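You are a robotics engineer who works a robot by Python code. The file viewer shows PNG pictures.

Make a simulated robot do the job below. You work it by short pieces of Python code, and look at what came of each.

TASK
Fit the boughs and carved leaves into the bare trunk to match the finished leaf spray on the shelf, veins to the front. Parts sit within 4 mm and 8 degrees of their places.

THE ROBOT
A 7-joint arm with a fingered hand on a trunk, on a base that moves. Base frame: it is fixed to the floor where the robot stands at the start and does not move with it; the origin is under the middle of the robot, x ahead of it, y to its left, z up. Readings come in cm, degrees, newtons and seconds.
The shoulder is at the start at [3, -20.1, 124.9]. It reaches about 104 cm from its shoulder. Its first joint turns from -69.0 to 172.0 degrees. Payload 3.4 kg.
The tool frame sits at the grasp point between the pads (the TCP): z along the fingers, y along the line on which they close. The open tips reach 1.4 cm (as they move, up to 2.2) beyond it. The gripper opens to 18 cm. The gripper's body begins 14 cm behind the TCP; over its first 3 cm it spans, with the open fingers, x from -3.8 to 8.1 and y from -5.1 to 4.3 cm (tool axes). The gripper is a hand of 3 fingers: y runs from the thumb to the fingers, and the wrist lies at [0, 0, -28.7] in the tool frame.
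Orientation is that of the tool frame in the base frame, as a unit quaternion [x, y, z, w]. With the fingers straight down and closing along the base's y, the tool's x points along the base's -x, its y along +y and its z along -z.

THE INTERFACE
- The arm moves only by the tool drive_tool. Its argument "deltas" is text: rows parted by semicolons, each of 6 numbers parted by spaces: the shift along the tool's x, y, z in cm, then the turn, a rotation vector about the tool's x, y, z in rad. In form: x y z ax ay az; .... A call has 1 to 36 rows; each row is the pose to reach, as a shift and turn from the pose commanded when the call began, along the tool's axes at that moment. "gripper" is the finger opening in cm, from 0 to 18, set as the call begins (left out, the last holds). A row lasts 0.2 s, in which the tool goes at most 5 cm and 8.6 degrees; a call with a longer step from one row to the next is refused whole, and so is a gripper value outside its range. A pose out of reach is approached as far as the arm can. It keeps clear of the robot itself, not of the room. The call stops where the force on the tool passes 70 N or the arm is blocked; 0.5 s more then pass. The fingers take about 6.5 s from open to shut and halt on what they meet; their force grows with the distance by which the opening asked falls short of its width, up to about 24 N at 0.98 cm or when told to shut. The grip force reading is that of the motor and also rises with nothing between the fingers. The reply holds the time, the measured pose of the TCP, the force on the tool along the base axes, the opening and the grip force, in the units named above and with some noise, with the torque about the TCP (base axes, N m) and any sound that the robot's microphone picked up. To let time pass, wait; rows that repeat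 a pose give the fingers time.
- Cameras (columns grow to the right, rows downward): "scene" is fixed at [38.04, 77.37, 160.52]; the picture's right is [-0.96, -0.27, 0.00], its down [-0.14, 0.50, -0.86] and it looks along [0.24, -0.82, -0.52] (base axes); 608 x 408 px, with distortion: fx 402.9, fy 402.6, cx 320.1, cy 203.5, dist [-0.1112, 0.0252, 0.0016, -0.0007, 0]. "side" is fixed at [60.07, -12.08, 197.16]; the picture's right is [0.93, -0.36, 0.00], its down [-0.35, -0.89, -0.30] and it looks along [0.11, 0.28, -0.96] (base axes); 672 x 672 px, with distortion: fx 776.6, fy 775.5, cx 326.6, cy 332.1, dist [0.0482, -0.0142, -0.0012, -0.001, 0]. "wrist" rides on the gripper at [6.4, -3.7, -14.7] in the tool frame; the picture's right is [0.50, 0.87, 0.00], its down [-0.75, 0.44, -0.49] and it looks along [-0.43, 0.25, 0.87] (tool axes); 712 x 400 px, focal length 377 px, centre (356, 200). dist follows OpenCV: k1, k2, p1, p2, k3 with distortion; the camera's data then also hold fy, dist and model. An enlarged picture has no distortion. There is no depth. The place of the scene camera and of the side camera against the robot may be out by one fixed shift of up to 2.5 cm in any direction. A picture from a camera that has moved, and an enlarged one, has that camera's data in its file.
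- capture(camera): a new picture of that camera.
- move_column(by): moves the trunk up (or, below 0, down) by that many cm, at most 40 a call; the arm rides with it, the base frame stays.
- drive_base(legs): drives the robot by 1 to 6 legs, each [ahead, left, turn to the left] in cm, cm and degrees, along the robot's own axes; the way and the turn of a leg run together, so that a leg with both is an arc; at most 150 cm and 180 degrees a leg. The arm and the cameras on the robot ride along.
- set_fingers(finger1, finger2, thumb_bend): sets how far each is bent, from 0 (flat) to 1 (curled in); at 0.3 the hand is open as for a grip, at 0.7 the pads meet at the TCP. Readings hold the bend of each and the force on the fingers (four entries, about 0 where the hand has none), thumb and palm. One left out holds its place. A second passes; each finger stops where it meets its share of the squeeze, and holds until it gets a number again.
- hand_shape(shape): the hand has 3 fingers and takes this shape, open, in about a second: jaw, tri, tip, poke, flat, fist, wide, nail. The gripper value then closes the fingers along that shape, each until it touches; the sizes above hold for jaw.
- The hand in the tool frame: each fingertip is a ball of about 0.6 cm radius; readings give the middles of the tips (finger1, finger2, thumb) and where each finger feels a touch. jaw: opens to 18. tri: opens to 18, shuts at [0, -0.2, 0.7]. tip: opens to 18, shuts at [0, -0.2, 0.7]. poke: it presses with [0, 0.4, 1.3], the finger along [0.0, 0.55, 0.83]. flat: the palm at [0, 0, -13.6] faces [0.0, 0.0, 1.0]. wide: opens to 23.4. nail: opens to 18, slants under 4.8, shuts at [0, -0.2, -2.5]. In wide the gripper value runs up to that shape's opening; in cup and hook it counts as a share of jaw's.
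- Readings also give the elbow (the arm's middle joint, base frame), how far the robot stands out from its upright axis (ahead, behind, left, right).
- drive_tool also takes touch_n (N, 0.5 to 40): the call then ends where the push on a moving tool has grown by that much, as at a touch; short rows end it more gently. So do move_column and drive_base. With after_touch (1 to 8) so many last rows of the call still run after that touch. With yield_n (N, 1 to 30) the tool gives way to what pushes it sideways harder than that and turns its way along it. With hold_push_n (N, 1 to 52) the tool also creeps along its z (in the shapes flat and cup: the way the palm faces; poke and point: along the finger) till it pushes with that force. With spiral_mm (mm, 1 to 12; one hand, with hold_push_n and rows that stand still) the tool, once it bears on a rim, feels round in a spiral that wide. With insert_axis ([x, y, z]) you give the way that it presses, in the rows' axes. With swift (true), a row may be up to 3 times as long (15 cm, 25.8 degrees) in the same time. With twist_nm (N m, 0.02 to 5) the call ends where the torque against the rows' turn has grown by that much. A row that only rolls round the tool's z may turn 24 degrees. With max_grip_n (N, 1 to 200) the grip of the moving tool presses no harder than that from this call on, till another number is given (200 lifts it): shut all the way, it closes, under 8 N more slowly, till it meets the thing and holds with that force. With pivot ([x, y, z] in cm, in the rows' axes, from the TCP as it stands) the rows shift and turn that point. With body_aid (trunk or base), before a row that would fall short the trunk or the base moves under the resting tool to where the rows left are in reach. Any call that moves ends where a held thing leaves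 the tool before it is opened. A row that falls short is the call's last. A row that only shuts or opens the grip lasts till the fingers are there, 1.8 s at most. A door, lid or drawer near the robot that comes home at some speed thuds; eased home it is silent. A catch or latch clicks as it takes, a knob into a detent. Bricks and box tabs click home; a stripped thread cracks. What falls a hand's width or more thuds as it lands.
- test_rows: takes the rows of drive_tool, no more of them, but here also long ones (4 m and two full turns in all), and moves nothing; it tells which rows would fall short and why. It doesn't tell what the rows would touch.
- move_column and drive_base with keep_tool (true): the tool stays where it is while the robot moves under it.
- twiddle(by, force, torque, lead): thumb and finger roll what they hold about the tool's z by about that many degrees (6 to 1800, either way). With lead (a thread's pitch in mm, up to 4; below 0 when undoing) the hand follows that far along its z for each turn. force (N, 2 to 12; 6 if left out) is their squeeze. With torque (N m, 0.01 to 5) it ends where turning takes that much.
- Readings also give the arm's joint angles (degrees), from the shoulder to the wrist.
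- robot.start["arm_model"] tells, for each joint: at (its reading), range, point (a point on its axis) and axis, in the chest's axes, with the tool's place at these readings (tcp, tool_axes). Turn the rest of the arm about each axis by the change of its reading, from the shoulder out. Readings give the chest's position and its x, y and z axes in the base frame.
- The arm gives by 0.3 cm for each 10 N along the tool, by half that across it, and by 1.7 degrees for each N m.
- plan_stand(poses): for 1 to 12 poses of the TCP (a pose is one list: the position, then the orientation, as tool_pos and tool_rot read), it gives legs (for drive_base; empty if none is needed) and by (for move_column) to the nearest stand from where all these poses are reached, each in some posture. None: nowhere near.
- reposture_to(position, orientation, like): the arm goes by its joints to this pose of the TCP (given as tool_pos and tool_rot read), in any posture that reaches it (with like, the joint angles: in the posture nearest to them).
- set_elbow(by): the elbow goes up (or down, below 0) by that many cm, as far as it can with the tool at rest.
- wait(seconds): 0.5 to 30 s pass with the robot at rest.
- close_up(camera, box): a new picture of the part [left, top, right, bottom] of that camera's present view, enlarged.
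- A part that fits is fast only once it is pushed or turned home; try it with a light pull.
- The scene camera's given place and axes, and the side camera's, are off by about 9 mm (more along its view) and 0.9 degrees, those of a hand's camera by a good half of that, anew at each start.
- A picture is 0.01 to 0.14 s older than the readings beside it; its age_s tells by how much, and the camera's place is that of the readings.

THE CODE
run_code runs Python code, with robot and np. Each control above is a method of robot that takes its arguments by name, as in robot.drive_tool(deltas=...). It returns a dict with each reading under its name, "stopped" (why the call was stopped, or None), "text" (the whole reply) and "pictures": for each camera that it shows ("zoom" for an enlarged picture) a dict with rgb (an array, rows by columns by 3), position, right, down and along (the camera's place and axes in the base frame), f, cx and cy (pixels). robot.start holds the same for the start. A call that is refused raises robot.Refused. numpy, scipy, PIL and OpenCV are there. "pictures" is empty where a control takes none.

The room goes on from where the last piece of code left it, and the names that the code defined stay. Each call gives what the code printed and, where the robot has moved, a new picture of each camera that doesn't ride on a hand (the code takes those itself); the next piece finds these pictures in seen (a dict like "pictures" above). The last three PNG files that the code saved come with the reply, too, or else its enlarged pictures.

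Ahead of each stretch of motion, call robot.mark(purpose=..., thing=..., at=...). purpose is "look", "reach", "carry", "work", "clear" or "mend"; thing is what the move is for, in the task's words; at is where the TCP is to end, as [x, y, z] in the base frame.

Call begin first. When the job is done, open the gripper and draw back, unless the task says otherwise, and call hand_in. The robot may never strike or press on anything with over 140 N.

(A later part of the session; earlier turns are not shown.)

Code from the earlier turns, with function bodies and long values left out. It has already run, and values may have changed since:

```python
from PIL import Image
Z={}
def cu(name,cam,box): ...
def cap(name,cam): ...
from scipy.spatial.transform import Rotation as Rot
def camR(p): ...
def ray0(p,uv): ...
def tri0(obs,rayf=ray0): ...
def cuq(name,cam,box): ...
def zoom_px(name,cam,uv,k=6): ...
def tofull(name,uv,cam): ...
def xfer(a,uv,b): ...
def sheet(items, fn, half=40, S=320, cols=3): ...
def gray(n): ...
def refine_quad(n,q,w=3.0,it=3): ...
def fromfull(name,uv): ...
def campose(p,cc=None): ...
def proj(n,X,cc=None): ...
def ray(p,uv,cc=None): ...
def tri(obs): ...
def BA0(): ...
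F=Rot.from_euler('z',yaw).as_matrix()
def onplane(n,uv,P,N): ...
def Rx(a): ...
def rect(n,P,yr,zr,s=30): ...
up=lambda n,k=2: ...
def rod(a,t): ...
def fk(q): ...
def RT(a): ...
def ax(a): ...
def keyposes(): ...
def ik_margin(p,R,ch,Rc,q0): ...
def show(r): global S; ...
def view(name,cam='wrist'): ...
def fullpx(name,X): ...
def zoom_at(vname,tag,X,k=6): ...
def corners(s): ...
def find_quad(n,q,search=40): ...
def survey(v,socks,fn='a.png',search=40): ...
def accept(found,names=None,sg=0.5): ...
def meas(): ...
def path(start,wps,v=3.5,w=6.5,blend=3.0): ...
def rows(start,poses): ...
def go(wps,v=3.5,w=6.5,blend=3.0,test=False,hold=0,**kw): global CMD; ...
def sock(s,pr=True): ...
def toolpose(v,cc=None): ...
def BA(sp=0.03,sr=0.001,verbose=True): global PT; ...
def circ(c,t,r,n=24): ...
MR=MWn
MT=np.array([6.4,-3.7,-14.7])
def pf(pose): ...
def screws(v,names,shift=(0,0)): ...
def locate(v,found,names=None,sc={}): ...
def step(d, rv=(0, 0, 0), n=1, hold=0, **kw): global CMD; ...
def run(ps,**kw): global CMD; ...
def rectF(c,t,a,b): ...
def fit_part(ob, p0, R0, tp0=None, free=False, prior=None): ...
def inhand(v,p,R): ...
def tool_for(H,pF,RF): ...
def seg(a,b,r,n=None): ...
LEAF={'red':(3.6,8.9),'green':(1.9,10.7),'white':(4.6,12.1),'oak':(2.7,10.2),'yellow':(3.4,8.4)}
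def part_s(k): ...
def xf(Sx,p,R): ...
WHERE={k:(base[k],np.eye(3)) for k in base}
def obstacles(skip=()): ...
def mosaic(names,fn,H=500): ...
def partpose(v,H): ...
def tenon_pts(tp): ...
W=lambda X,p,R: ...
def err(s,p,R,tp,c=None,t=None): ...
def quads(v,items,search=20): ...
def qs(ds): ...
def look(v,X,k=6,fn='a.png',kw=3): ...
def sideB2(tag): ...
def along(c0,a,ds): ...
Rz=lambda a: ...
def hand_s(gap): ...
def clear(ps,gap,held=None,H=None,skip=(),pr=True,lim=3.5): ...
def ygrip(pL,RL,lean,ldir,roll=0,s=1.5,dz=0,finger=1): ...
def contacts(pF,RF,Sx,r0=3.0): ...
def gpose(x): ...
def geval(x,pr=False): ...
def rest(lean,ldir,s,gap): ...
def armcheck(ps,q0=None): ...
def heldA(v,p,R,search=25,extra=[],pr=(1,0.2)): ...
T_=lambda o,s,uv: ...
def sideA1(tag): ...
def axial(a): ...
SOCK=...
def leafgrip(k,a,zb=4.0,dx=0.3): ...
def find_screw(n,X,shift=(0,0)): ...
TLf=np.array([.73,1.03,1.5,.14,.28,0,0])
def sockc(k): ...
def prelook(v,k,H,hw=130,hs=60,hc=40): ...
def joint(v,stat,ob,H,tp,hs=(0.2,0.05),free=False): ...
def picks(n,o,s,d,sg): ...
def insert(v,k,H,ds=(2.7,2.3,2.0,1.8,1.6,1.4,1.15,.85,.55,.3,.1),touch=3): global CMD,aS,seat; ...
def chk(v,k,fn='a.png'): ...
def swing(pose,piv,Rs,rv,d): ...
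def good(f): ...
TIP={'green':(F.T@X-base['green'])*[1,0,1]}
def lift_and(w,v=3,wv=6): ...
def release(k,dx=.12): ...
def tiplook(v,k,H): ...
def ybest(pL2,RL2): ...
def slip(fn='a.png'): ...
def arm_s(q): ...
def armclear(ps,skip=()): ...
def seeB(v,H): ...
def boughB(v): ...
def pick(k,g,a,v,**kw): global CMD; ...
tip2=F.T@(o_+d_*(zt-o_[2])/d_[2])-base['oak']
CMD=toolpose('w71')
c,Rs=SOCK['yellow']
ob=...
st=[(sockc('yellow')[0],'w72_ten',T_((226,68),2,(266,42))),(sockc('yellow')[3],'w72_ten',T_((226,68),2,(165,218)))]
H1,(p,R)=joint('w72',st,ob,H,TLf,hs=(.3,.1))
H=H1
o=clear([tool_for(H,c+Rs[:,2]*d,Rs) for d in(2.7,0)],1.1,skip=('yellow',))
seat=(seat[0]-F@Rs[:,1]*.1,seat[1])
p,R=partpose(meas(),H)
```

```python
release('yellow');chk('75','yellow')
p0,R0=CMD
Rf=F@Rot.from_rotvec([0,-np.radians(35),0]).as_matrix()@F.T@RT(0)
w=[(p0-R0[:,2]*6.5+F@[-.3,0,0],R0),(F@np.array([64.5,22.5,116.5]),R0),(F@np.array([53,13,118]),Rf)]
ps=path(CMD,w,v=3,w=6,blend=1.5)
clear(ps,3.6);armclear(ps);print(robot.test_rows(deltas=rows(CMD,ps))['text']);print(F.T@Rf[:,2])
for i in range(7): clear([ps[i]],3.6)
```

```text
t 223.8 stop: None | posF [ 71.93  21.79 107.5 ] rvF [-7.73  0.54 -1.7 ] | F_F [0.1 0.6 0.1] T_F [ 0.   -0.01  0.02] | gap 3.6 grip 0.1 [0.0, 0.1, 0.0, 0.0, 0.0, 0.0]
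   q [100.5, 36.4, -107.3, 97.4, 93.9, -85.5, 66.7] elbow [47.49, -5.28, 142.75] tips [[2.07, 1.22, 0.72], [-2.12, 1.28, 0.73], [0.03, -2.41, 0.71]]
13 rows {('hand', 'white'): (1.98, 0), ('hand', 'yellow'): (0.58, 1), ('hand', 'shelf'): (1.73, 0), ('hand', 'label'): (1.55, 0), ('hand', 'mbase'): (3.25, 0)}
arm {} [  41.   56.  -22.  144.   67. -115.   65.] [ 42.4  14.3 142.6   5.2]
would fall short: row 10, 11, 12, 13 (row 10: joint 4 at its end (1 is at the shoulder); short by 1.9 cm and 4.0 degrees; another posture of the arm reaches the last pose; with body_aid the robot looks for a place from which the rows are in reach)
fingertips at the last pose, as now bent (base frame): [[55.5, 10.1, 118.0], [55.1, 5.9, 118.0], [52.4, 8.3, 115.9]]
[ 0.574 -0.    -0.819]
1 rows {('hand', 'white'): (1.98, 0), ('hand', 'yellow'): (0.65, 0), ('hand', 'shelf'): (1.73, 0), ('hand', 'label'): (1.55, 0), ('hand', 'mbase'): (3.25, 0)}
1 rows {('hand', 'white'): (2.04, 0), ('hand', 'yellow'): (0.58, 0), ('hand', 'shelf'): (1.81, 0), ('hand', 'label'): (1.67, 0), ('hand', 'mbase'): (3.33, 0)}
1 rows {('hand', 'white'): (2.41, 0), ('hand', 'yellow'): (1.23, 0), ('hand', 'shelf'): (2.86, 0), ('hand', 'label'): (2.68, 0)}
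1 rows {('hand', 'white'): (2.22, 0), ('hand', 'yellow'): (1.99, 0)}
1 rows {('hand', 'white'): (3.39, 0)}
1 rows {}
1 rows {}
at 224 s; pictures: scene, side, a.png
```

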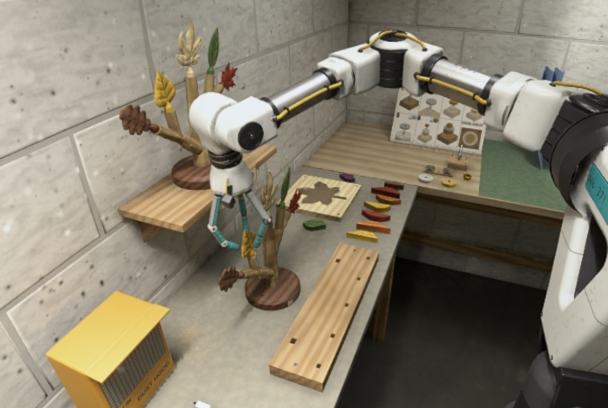

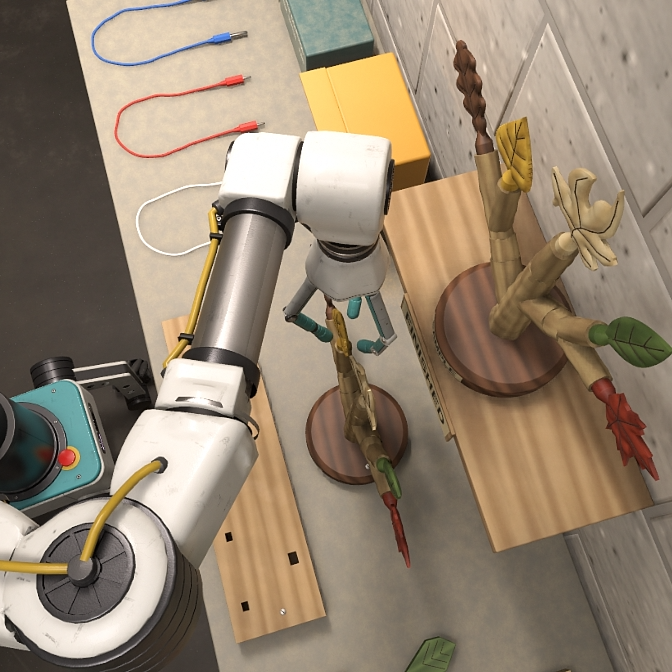

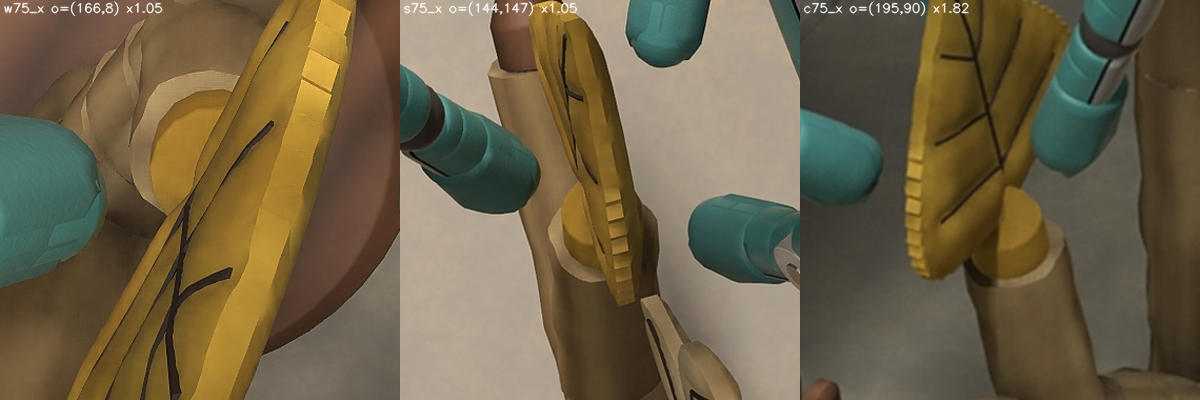

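```python
for e,pit in (((55,13,117),20),((55,18,116),20),((55,22,116),25),((54,22,116),15),((56,16,116),25)):
    Rf=F@Rot.from_rotvec([0,-np.radians(pit),0]).as_matrix()@F.T@RT(4)
    w=[(p0-R0[:,2]*6.5+F@[-.3,0,0],R0),(F@np.array([65.5,22.5,116.0]),R0),(F@np.array(e,float),Rf)]
    ps=path(CMD,w,v=3,w=6,blend=1.5)
    oc=ps[-1][0]+Rf@MT;Rc=Rf@MR
    X=np.array([SOCK[k][0]+SOCK[k][1][:,2]*d for k in SOCK for d in(0,LEAF[k][1])])@F.T;x=(X-oc)@Rc
    print(e,pit,robot.test_rows(deltas=rows(CMD,ps))['text'][:90].replace('\n',' '));print(list(SOCK),(x[:,:2]/x[:,2:]*377+[356,200]).round().astype(int).tolist())
```

```text
(55, 13, 117) 20 would fall short: row 11, 12 (row 11: joint 4 at its end (1 is at the shoulder); short by 
['green', 'red', 'white', 'oak', 'yellow'] [[429, 211], [444, 327], [398, 209], [364, 278], [487, 163], [578, 285], [552, -11], [722, -127], [526, 51], [618, 77]]
(55, 18, 116) 20 would fall short: row 10, 11 (row 10: joint 4 at its end (1 is at the shoulder); short by 
['green', 'red', 'white', 'oak', 'yellow'] [[403, 253], [414, 369], [376, 247], [345, 311], [455, 212], [529, 342], [515, 51], [660, -36], [491, 108], [568, 147]]
(55, 22, 116) 25 would fall short: row 10, 11 (row 10: joint 4 at its end (1 is at the shoulder); short by 
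['green', 'red', 'white', 'oak', 'yellow'] [[371, 266], [384, 375], [346, 259], [320, 320], [416, 230], [482, 353], [466, 79], [587, 12], [446, 132], [512, 176]]
(54, 22, 116) 15 would fall short: row 11 (row 11: joint 4 at its end (1 is at the shoulder); short by 0.8 
['green', 'red', 'white', 'oak', 'yellow'] [[400, 291], [403, 407], [376, 282], [345, 342], [448, 258], [506, 393], [508, 109], [637, 44], [485, 161], [549, 207]]
(56, 16, 116) 25 would fall short: row 10, 11 (row 10: joint 4 at its end (1 is at the shoulder); short by 
['green', 'red', 'white', 'oak', 'yellow'] [[395, 226], [412, 342], [366, 223], [336, 290], [448, 181], [532, 307], [505, 10], [659, -91], [483, 71], [566, 106]]
at 224 s; pictures: scene, side
```

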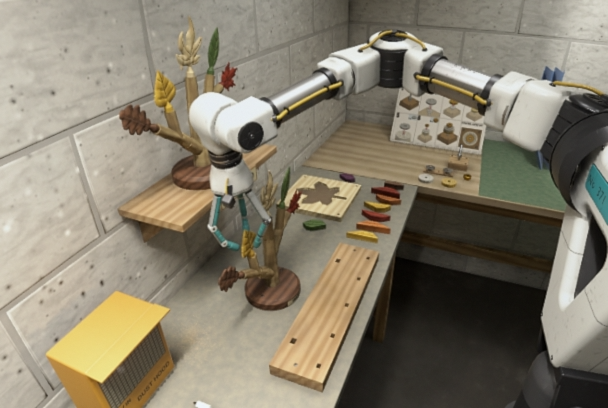

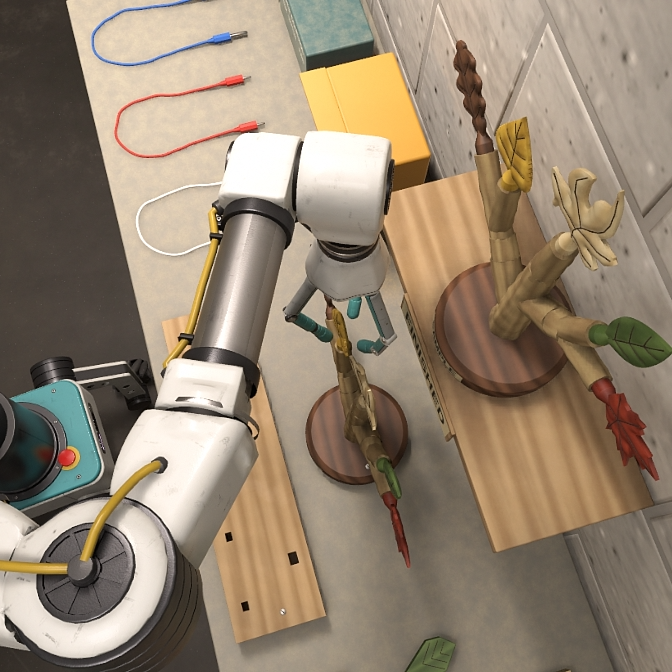

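```python
cand={}
for e,pit in (((57,24,116),12),((56,25,116),10),((56,23,116),5),((58,24,116),15),((55,23,116),0)):
    Rf=F@Rot.from_rotvec([0,-np.radians(pit),0]).as_matrix()@F.T@R0
    w=[(p0-R0[:,2]*6.5+F@[-.3,0,0],R0),(F@np.array([66.5,23,116.0]),R0),(F@np.array(e,float),Rf)]
    ps=path(CMD,w,v=3,w=6,blend=1.5);cand[(e,pit)]=ps
    oc=ps[-1][0]+Rf@MT;Rc=Rf@MR;x=(X-oc)@Rc
    print(e,pit,robot.test_rows(deltas=rows(CMD,ps))['text'][:90].replace('\n',' '));print((x[:,:2]/x[:,2:]*377+[356,200]).round().astype(int).tolist());clear(ps,3.6)
```

```text
(57, 24, 116) 12 every row is in reach fingertips at the last pose, as now bent (base frame): [[60.5, 20.6,
[[383, 292], [376, 408], [364, 281], [334, 338], [426, 261], [465, 405], [493, 109], [618, 43], [467, 163], [520, 216]]
10 rows {('hand', 'white'): (1.98, 0), ('hand', 'yellow'): (0.6, 1), ('hand', 'shelf'): (1.73, 0), ('hand', 'label'): (1.55, 0), ('hand', 'mbase'): (3.25, 0)}
(56, 25, 116) 10 every row is in reach fingertips at the last pose, as now bent (base frame): [[59.6, 21.7,
[[390, 304], [381, 419], [372, 292], [341, 348], [433, 275], [468, 420], [500, 128], [623, 69], [475, 180], [525, 235]]
10 rows {('hand', 'white'): (1.98, 0), ('hand', 'yellow'): (0.59, 1), ('hand', 'shelf'): (1.73, 0), ('hand', 'label'): (1.55, 0), ('hand', 'mbase'): (3.25, 0)}
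(56, 23, 116) 5 every row is in reach fingertips at the last pose, as now bent (base frame): [[59.3, 19.7,
[[409, 306], [394, 427], [390, 295], [355, 352], [456, 277], [489, 430], [534, 123], [674, 54], [505, 177], [559, 232]]
10 rows {('hand', 'white'): (1.98, 0), ('hand', 'yellow'): (0.59, 1), ('hand', 'shelf'): (1.73, 0), ('hand', 'label'): (1.55, 0), ('hand', 'mbase'): (3.25, 0)}
(58, 24, 116) 15 every row is in reach fingertips at the last pose, as now bent (base frame): [[61.5, 20.5,
[[370, 283], [366, 399], [351, 273], [322, 331], [412, 252], [452, 393], [474, 97], [596, 28], [450, 152], [503, 204]]
9 rows {('hand', 'white'): (1.98, 0), ('hand', 'yellow'): (0.58, 1), ('hand', 'shelf'): (1.73, 0), ('hand', 'label'): (1.55, 0), ('hand', 'mbase'): (3.25, 0)}
(55, 23, 116) 0 every row is in reach fingertips at the last pose, as now bent (base frame): [[58.3, 19.8,
[[426, 324], [405, 447], [407, 311], [369, 368], [475, 296], [504, 457], [561, 143], [710, 77], [529, 197], [584, 254]]
10 rows {('hand', 'white'): (1.98, 0), ('hand', 'yellow'): (0.58, 1), ('hand', 'shelf'): (1.73, 0), ('hand', 'label'): (1.55, 0), ('hand', 'mbase'): (3.25, 0)}
at 224 s; pictures: scene, side
```

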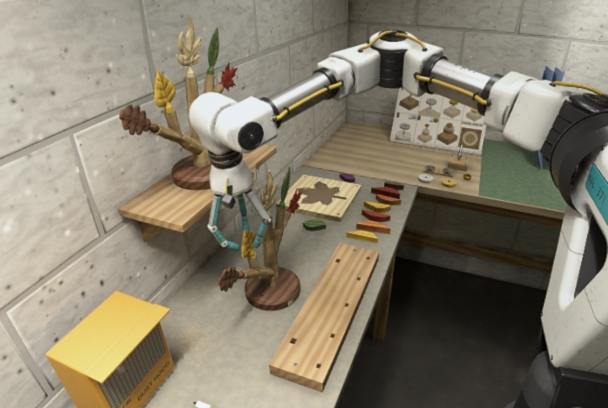

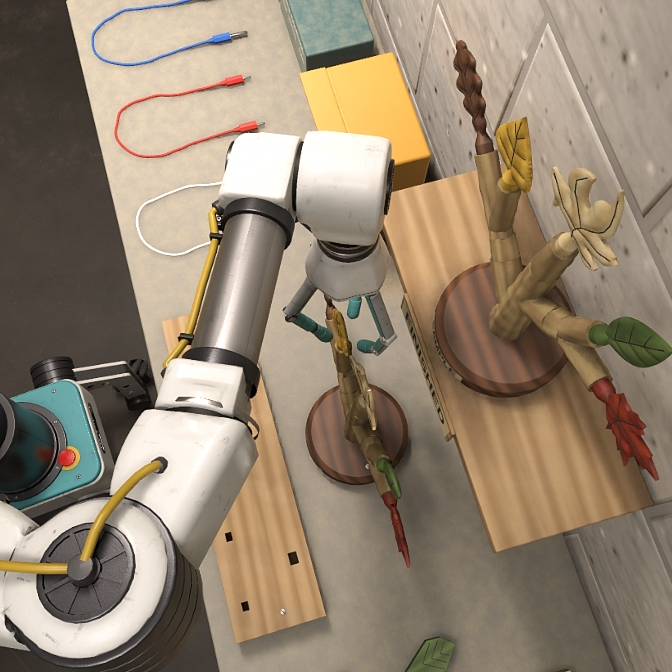

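```python
ps=cand[((56,25,116),10)];o=clear(ps,5.5);armclear(ps)
assert min(v[0] for k,v in o.items())>0.9
robot.mark(purpose='clear',thing='yellow leaf',at=list(ps[-1][0]))
r=run(ps,gripper=5.5)
view('w76');view('c76','scene');view('s76','side')
Image.fromarray(Z['w76']['rgb']).save('a.png')
n1=zoom_at('c76','tree',F@np.array([71.4,15,105]),2.6);n2=zoom_at('c76','mod',F@np.array([86.6,15,136]),2.2)
mosaic([n1,n2],'b.png',520)
n3=zoom_at('s76','tree',F@np.array([71.4,15,105]),1.9)
Image.fromarray(Z[n3]['rgb']).save('c.png')
```

```text
10 rows {('hand', 'white'): (1.72, 3), ('hand', 'oak'): (3.25, 0), ('hand', 'yellow'): (1.11, 0), ('hand', 'shelf'): (1.45, 0), ('hand', 'label'): (1.3, 0), ('hand', 'mbase'): (3.0, 0)}
arm {} [ 113.   46. -104.  136.   94.  -89.   96.] [ 44.8  28.4 143.1   5.2]
t 226.2 stop: None | posF [ 55.99  25.   115.89] rvF [-7.36 -9.6  -2.13] | F_F [0.3 0.2 0.3] T_F [ 0.03  0.03 -0.04] | gap 5.51 grip 0.1 [0.1, 0.0, 0.0, 0.0, 0.1, 0.0]
   q [112.4, 45.5, -103.8, 136.2, 93.3, -89.1, 96.3] elbow [42.69, -10.28, 148.08] tips [[2.94, 1.72, 0.73], [-3.02, 1.71, 0.76], [-0.02, -3.4, 0.74]]
at 226 s; pictures: scene, side, a.png, b.png, c.png
```

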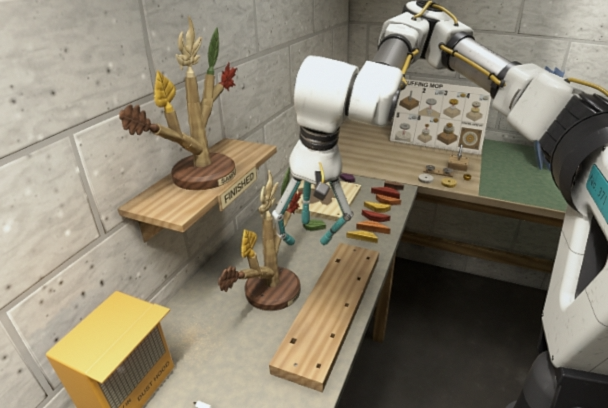

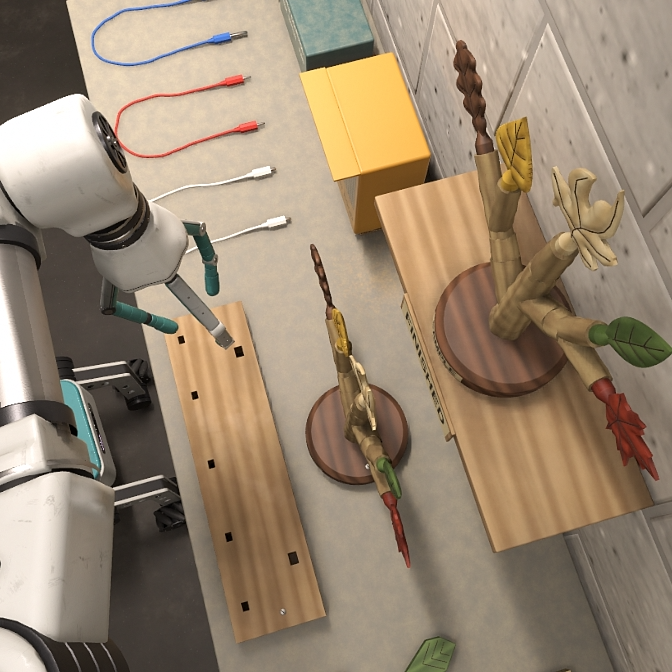

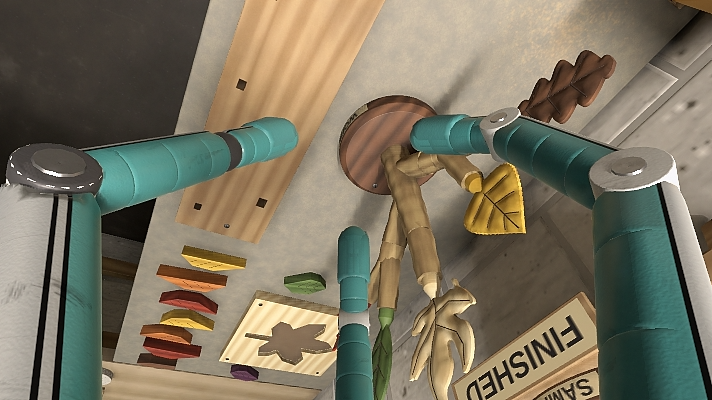

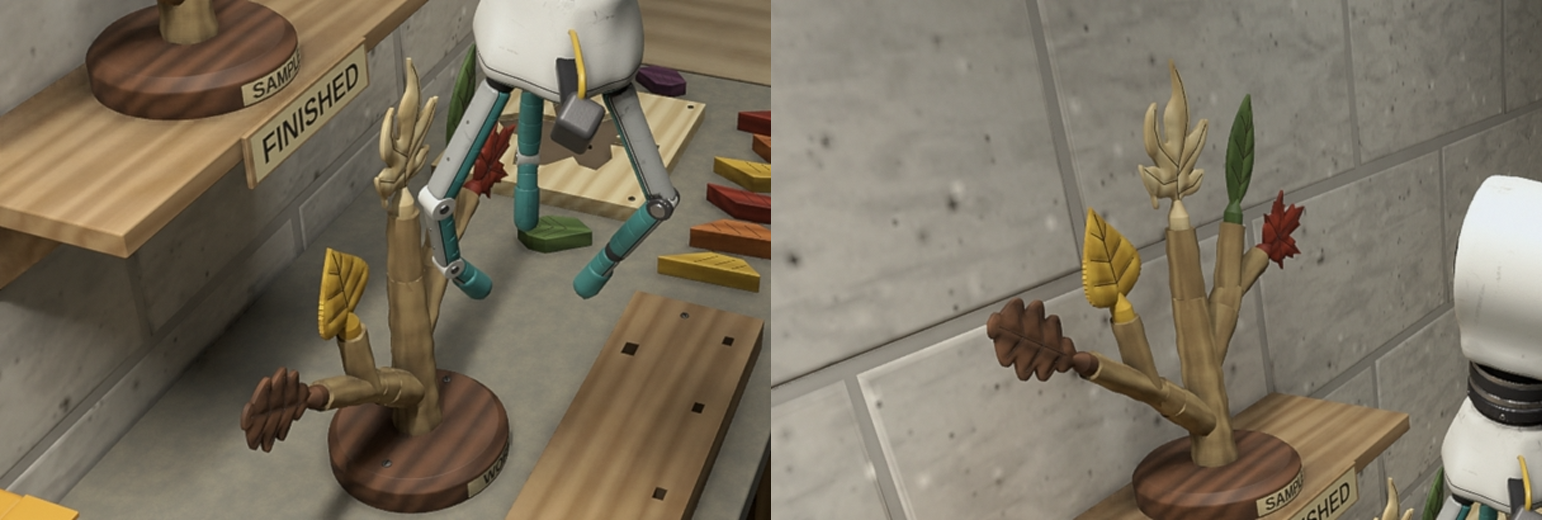

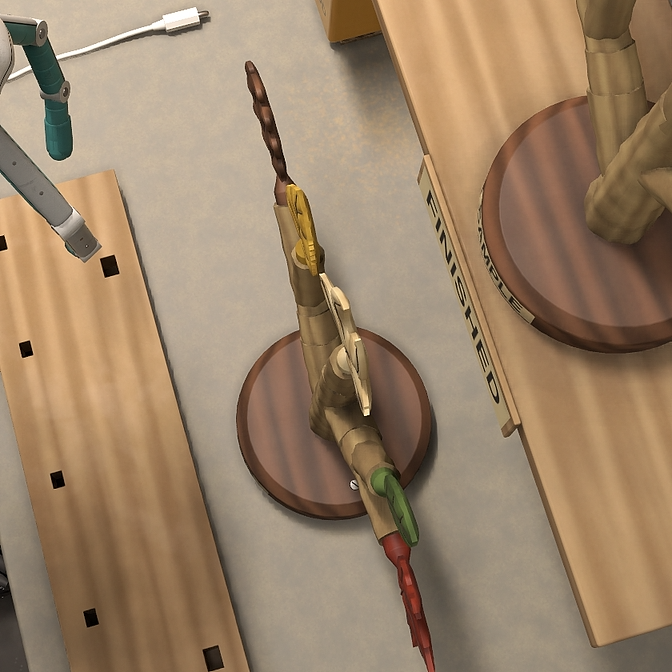

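```python
J={k:SOCK[k] for k in SOCK};J['A']=WHERE['A'];J['B']=WHERE['B']
for cam,fn,h in (('s','a.png',130),('w','b.png',130),('c','c.png',80)):
    its=[]
    for k,(cc_,RR) in J.items():
        X=F@(cc_+RR[:,2]*.6);n=zoom_at(cam+'76',k,X)
        if n:
            rr=.83 if k in SOCK else 1.3
            ring=(cc_+np.array([[rr*np.cos(t),rr*np.sin(t),0] for t in np.radians([110,145,180,215,250])])@RR.T)@F.T
            its.append((n,proj(n,X),proj(n,ring) if k in SOCK else None,h))
    sheet(its,fn,S=360,cols=4)
```

```text
at 226 s; pictures: a.png, b.png, c.png
```

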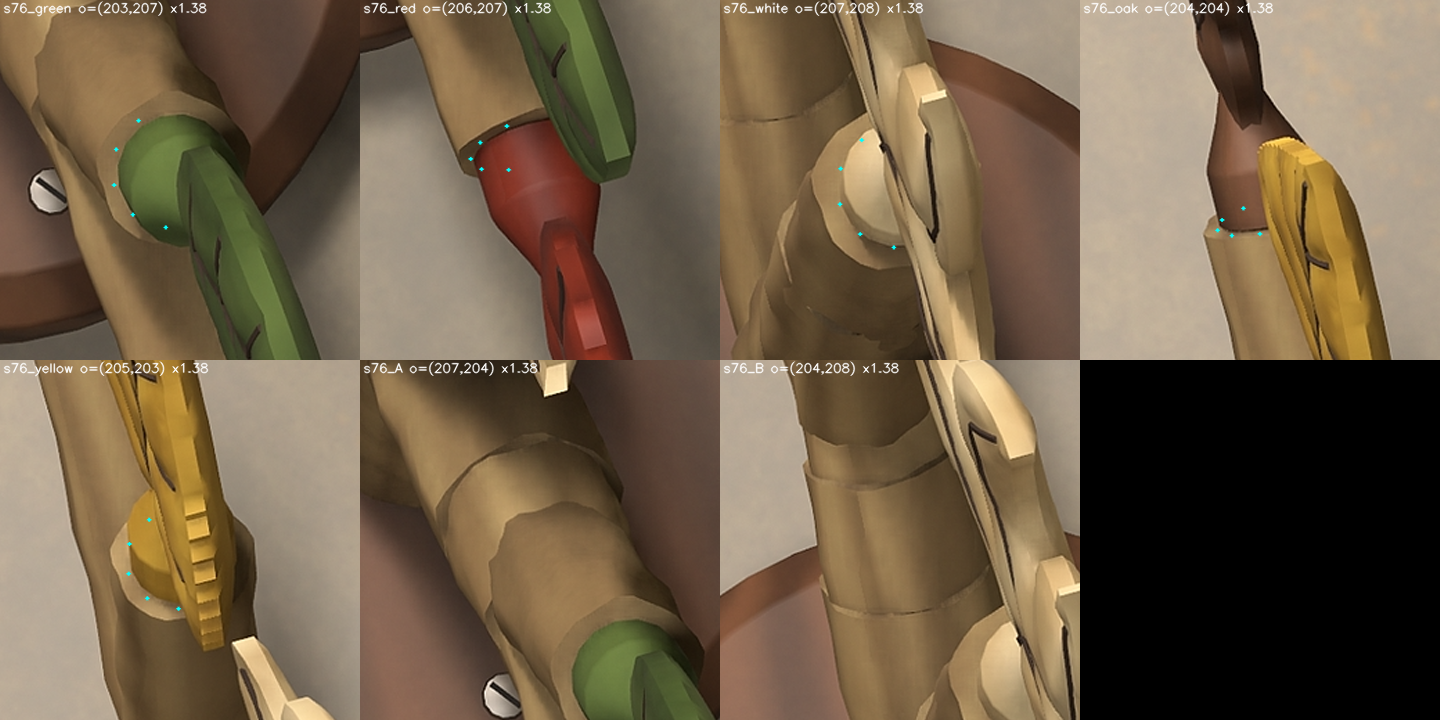

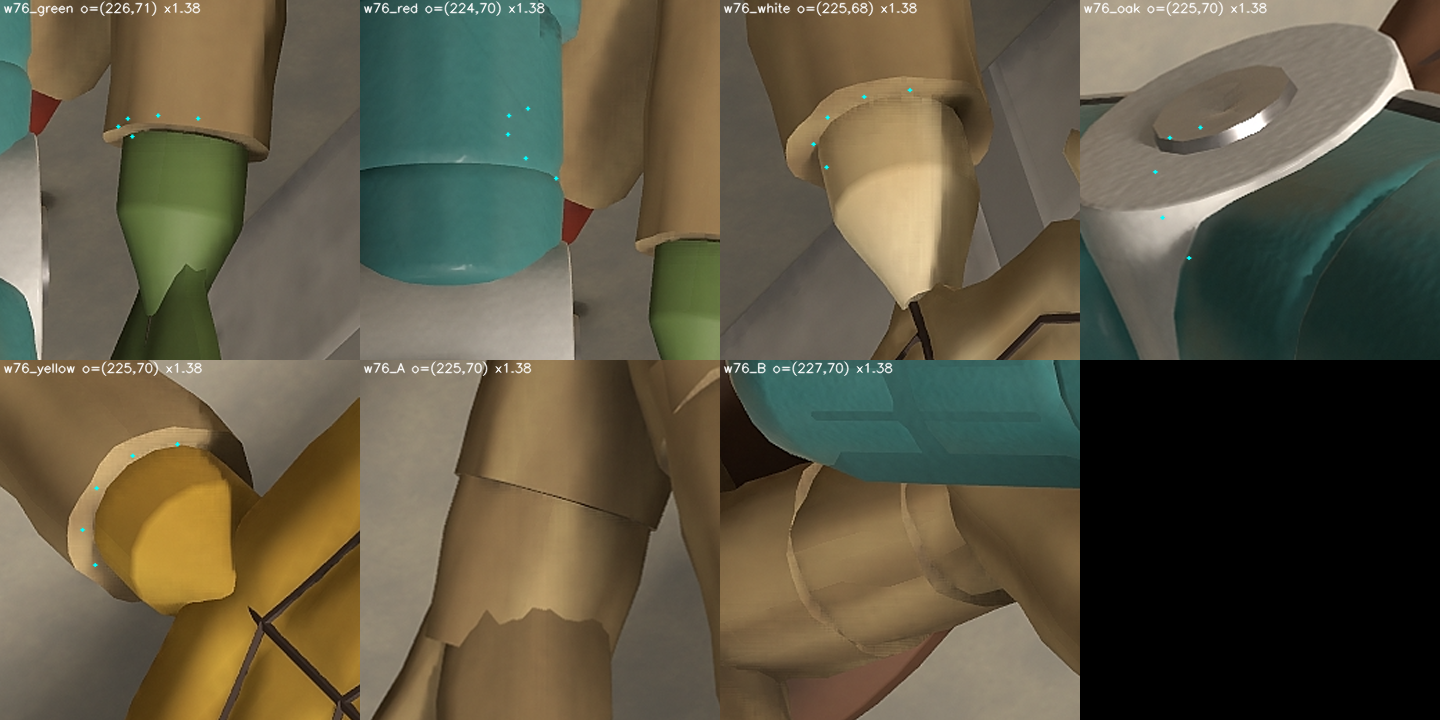

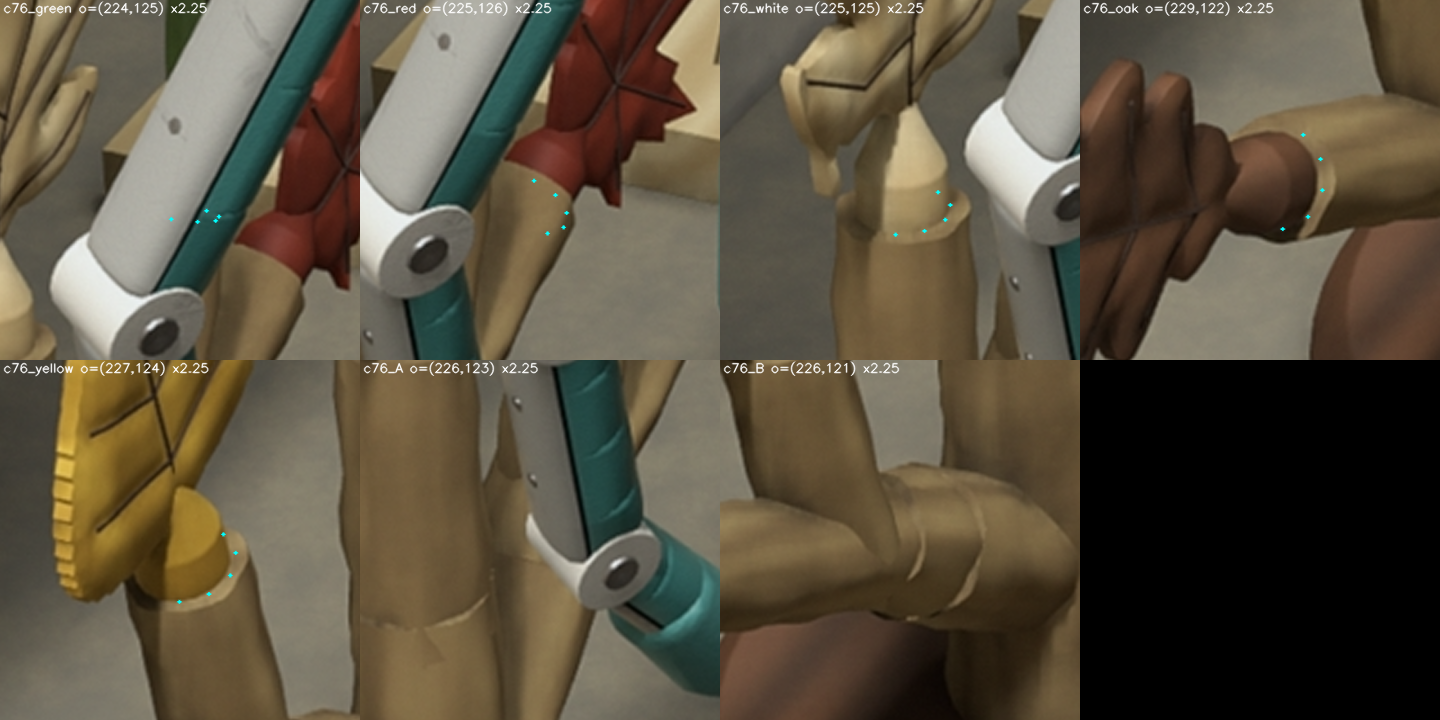

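```python
its=[]
for k in ('oak','yellow','white','green'):
    X=W(TIP[k],*SOCK[k])
    for cam,h in (('s',50),('c',40)):
        Xq=W(tip2,*SOCK[k]) if k=='oak' else X
        n=zoom_at(cam+'76',k+'t',Xq)
        if n:
            its.append((n,proj(n,Xq),proj(n,Xq),h));o_,R_=campose(Z[n],None);print(n,'tile px per mm',round(Z[n]['f']/((Xq-o_)@R_[:,2])/10*300/(2*h),1))
sheet(its,'a.png',S=300,cols=4)
```

```text
s76_oakt tile px per mm 14.6
c76_oakt tile px per mm 11.3
s76_yellowt tile px per mm 15.7
c76_yellowt tile px per mm 10.7
s76_whitet tile px per mm 18.0
c76_whitet tile px per mm 10.1
s76_greent tile px per mm 17.9
c76_greent tile px per mm 9.2
at 226 s; pictures: a.png
```

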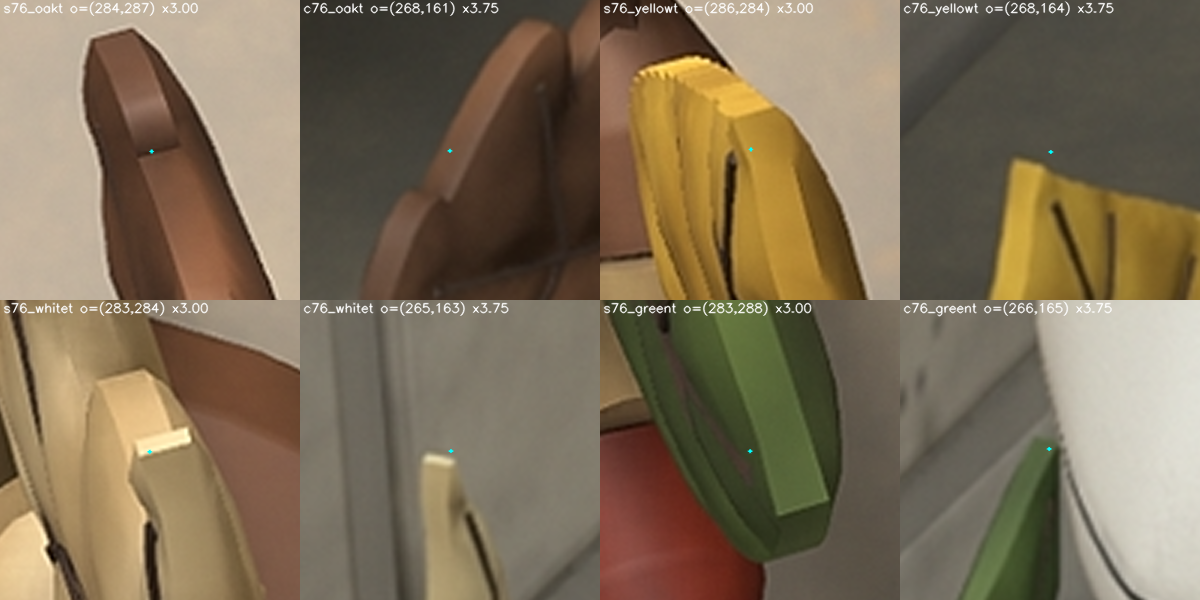

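Request:
hand_in()

```text
Handed in.
```

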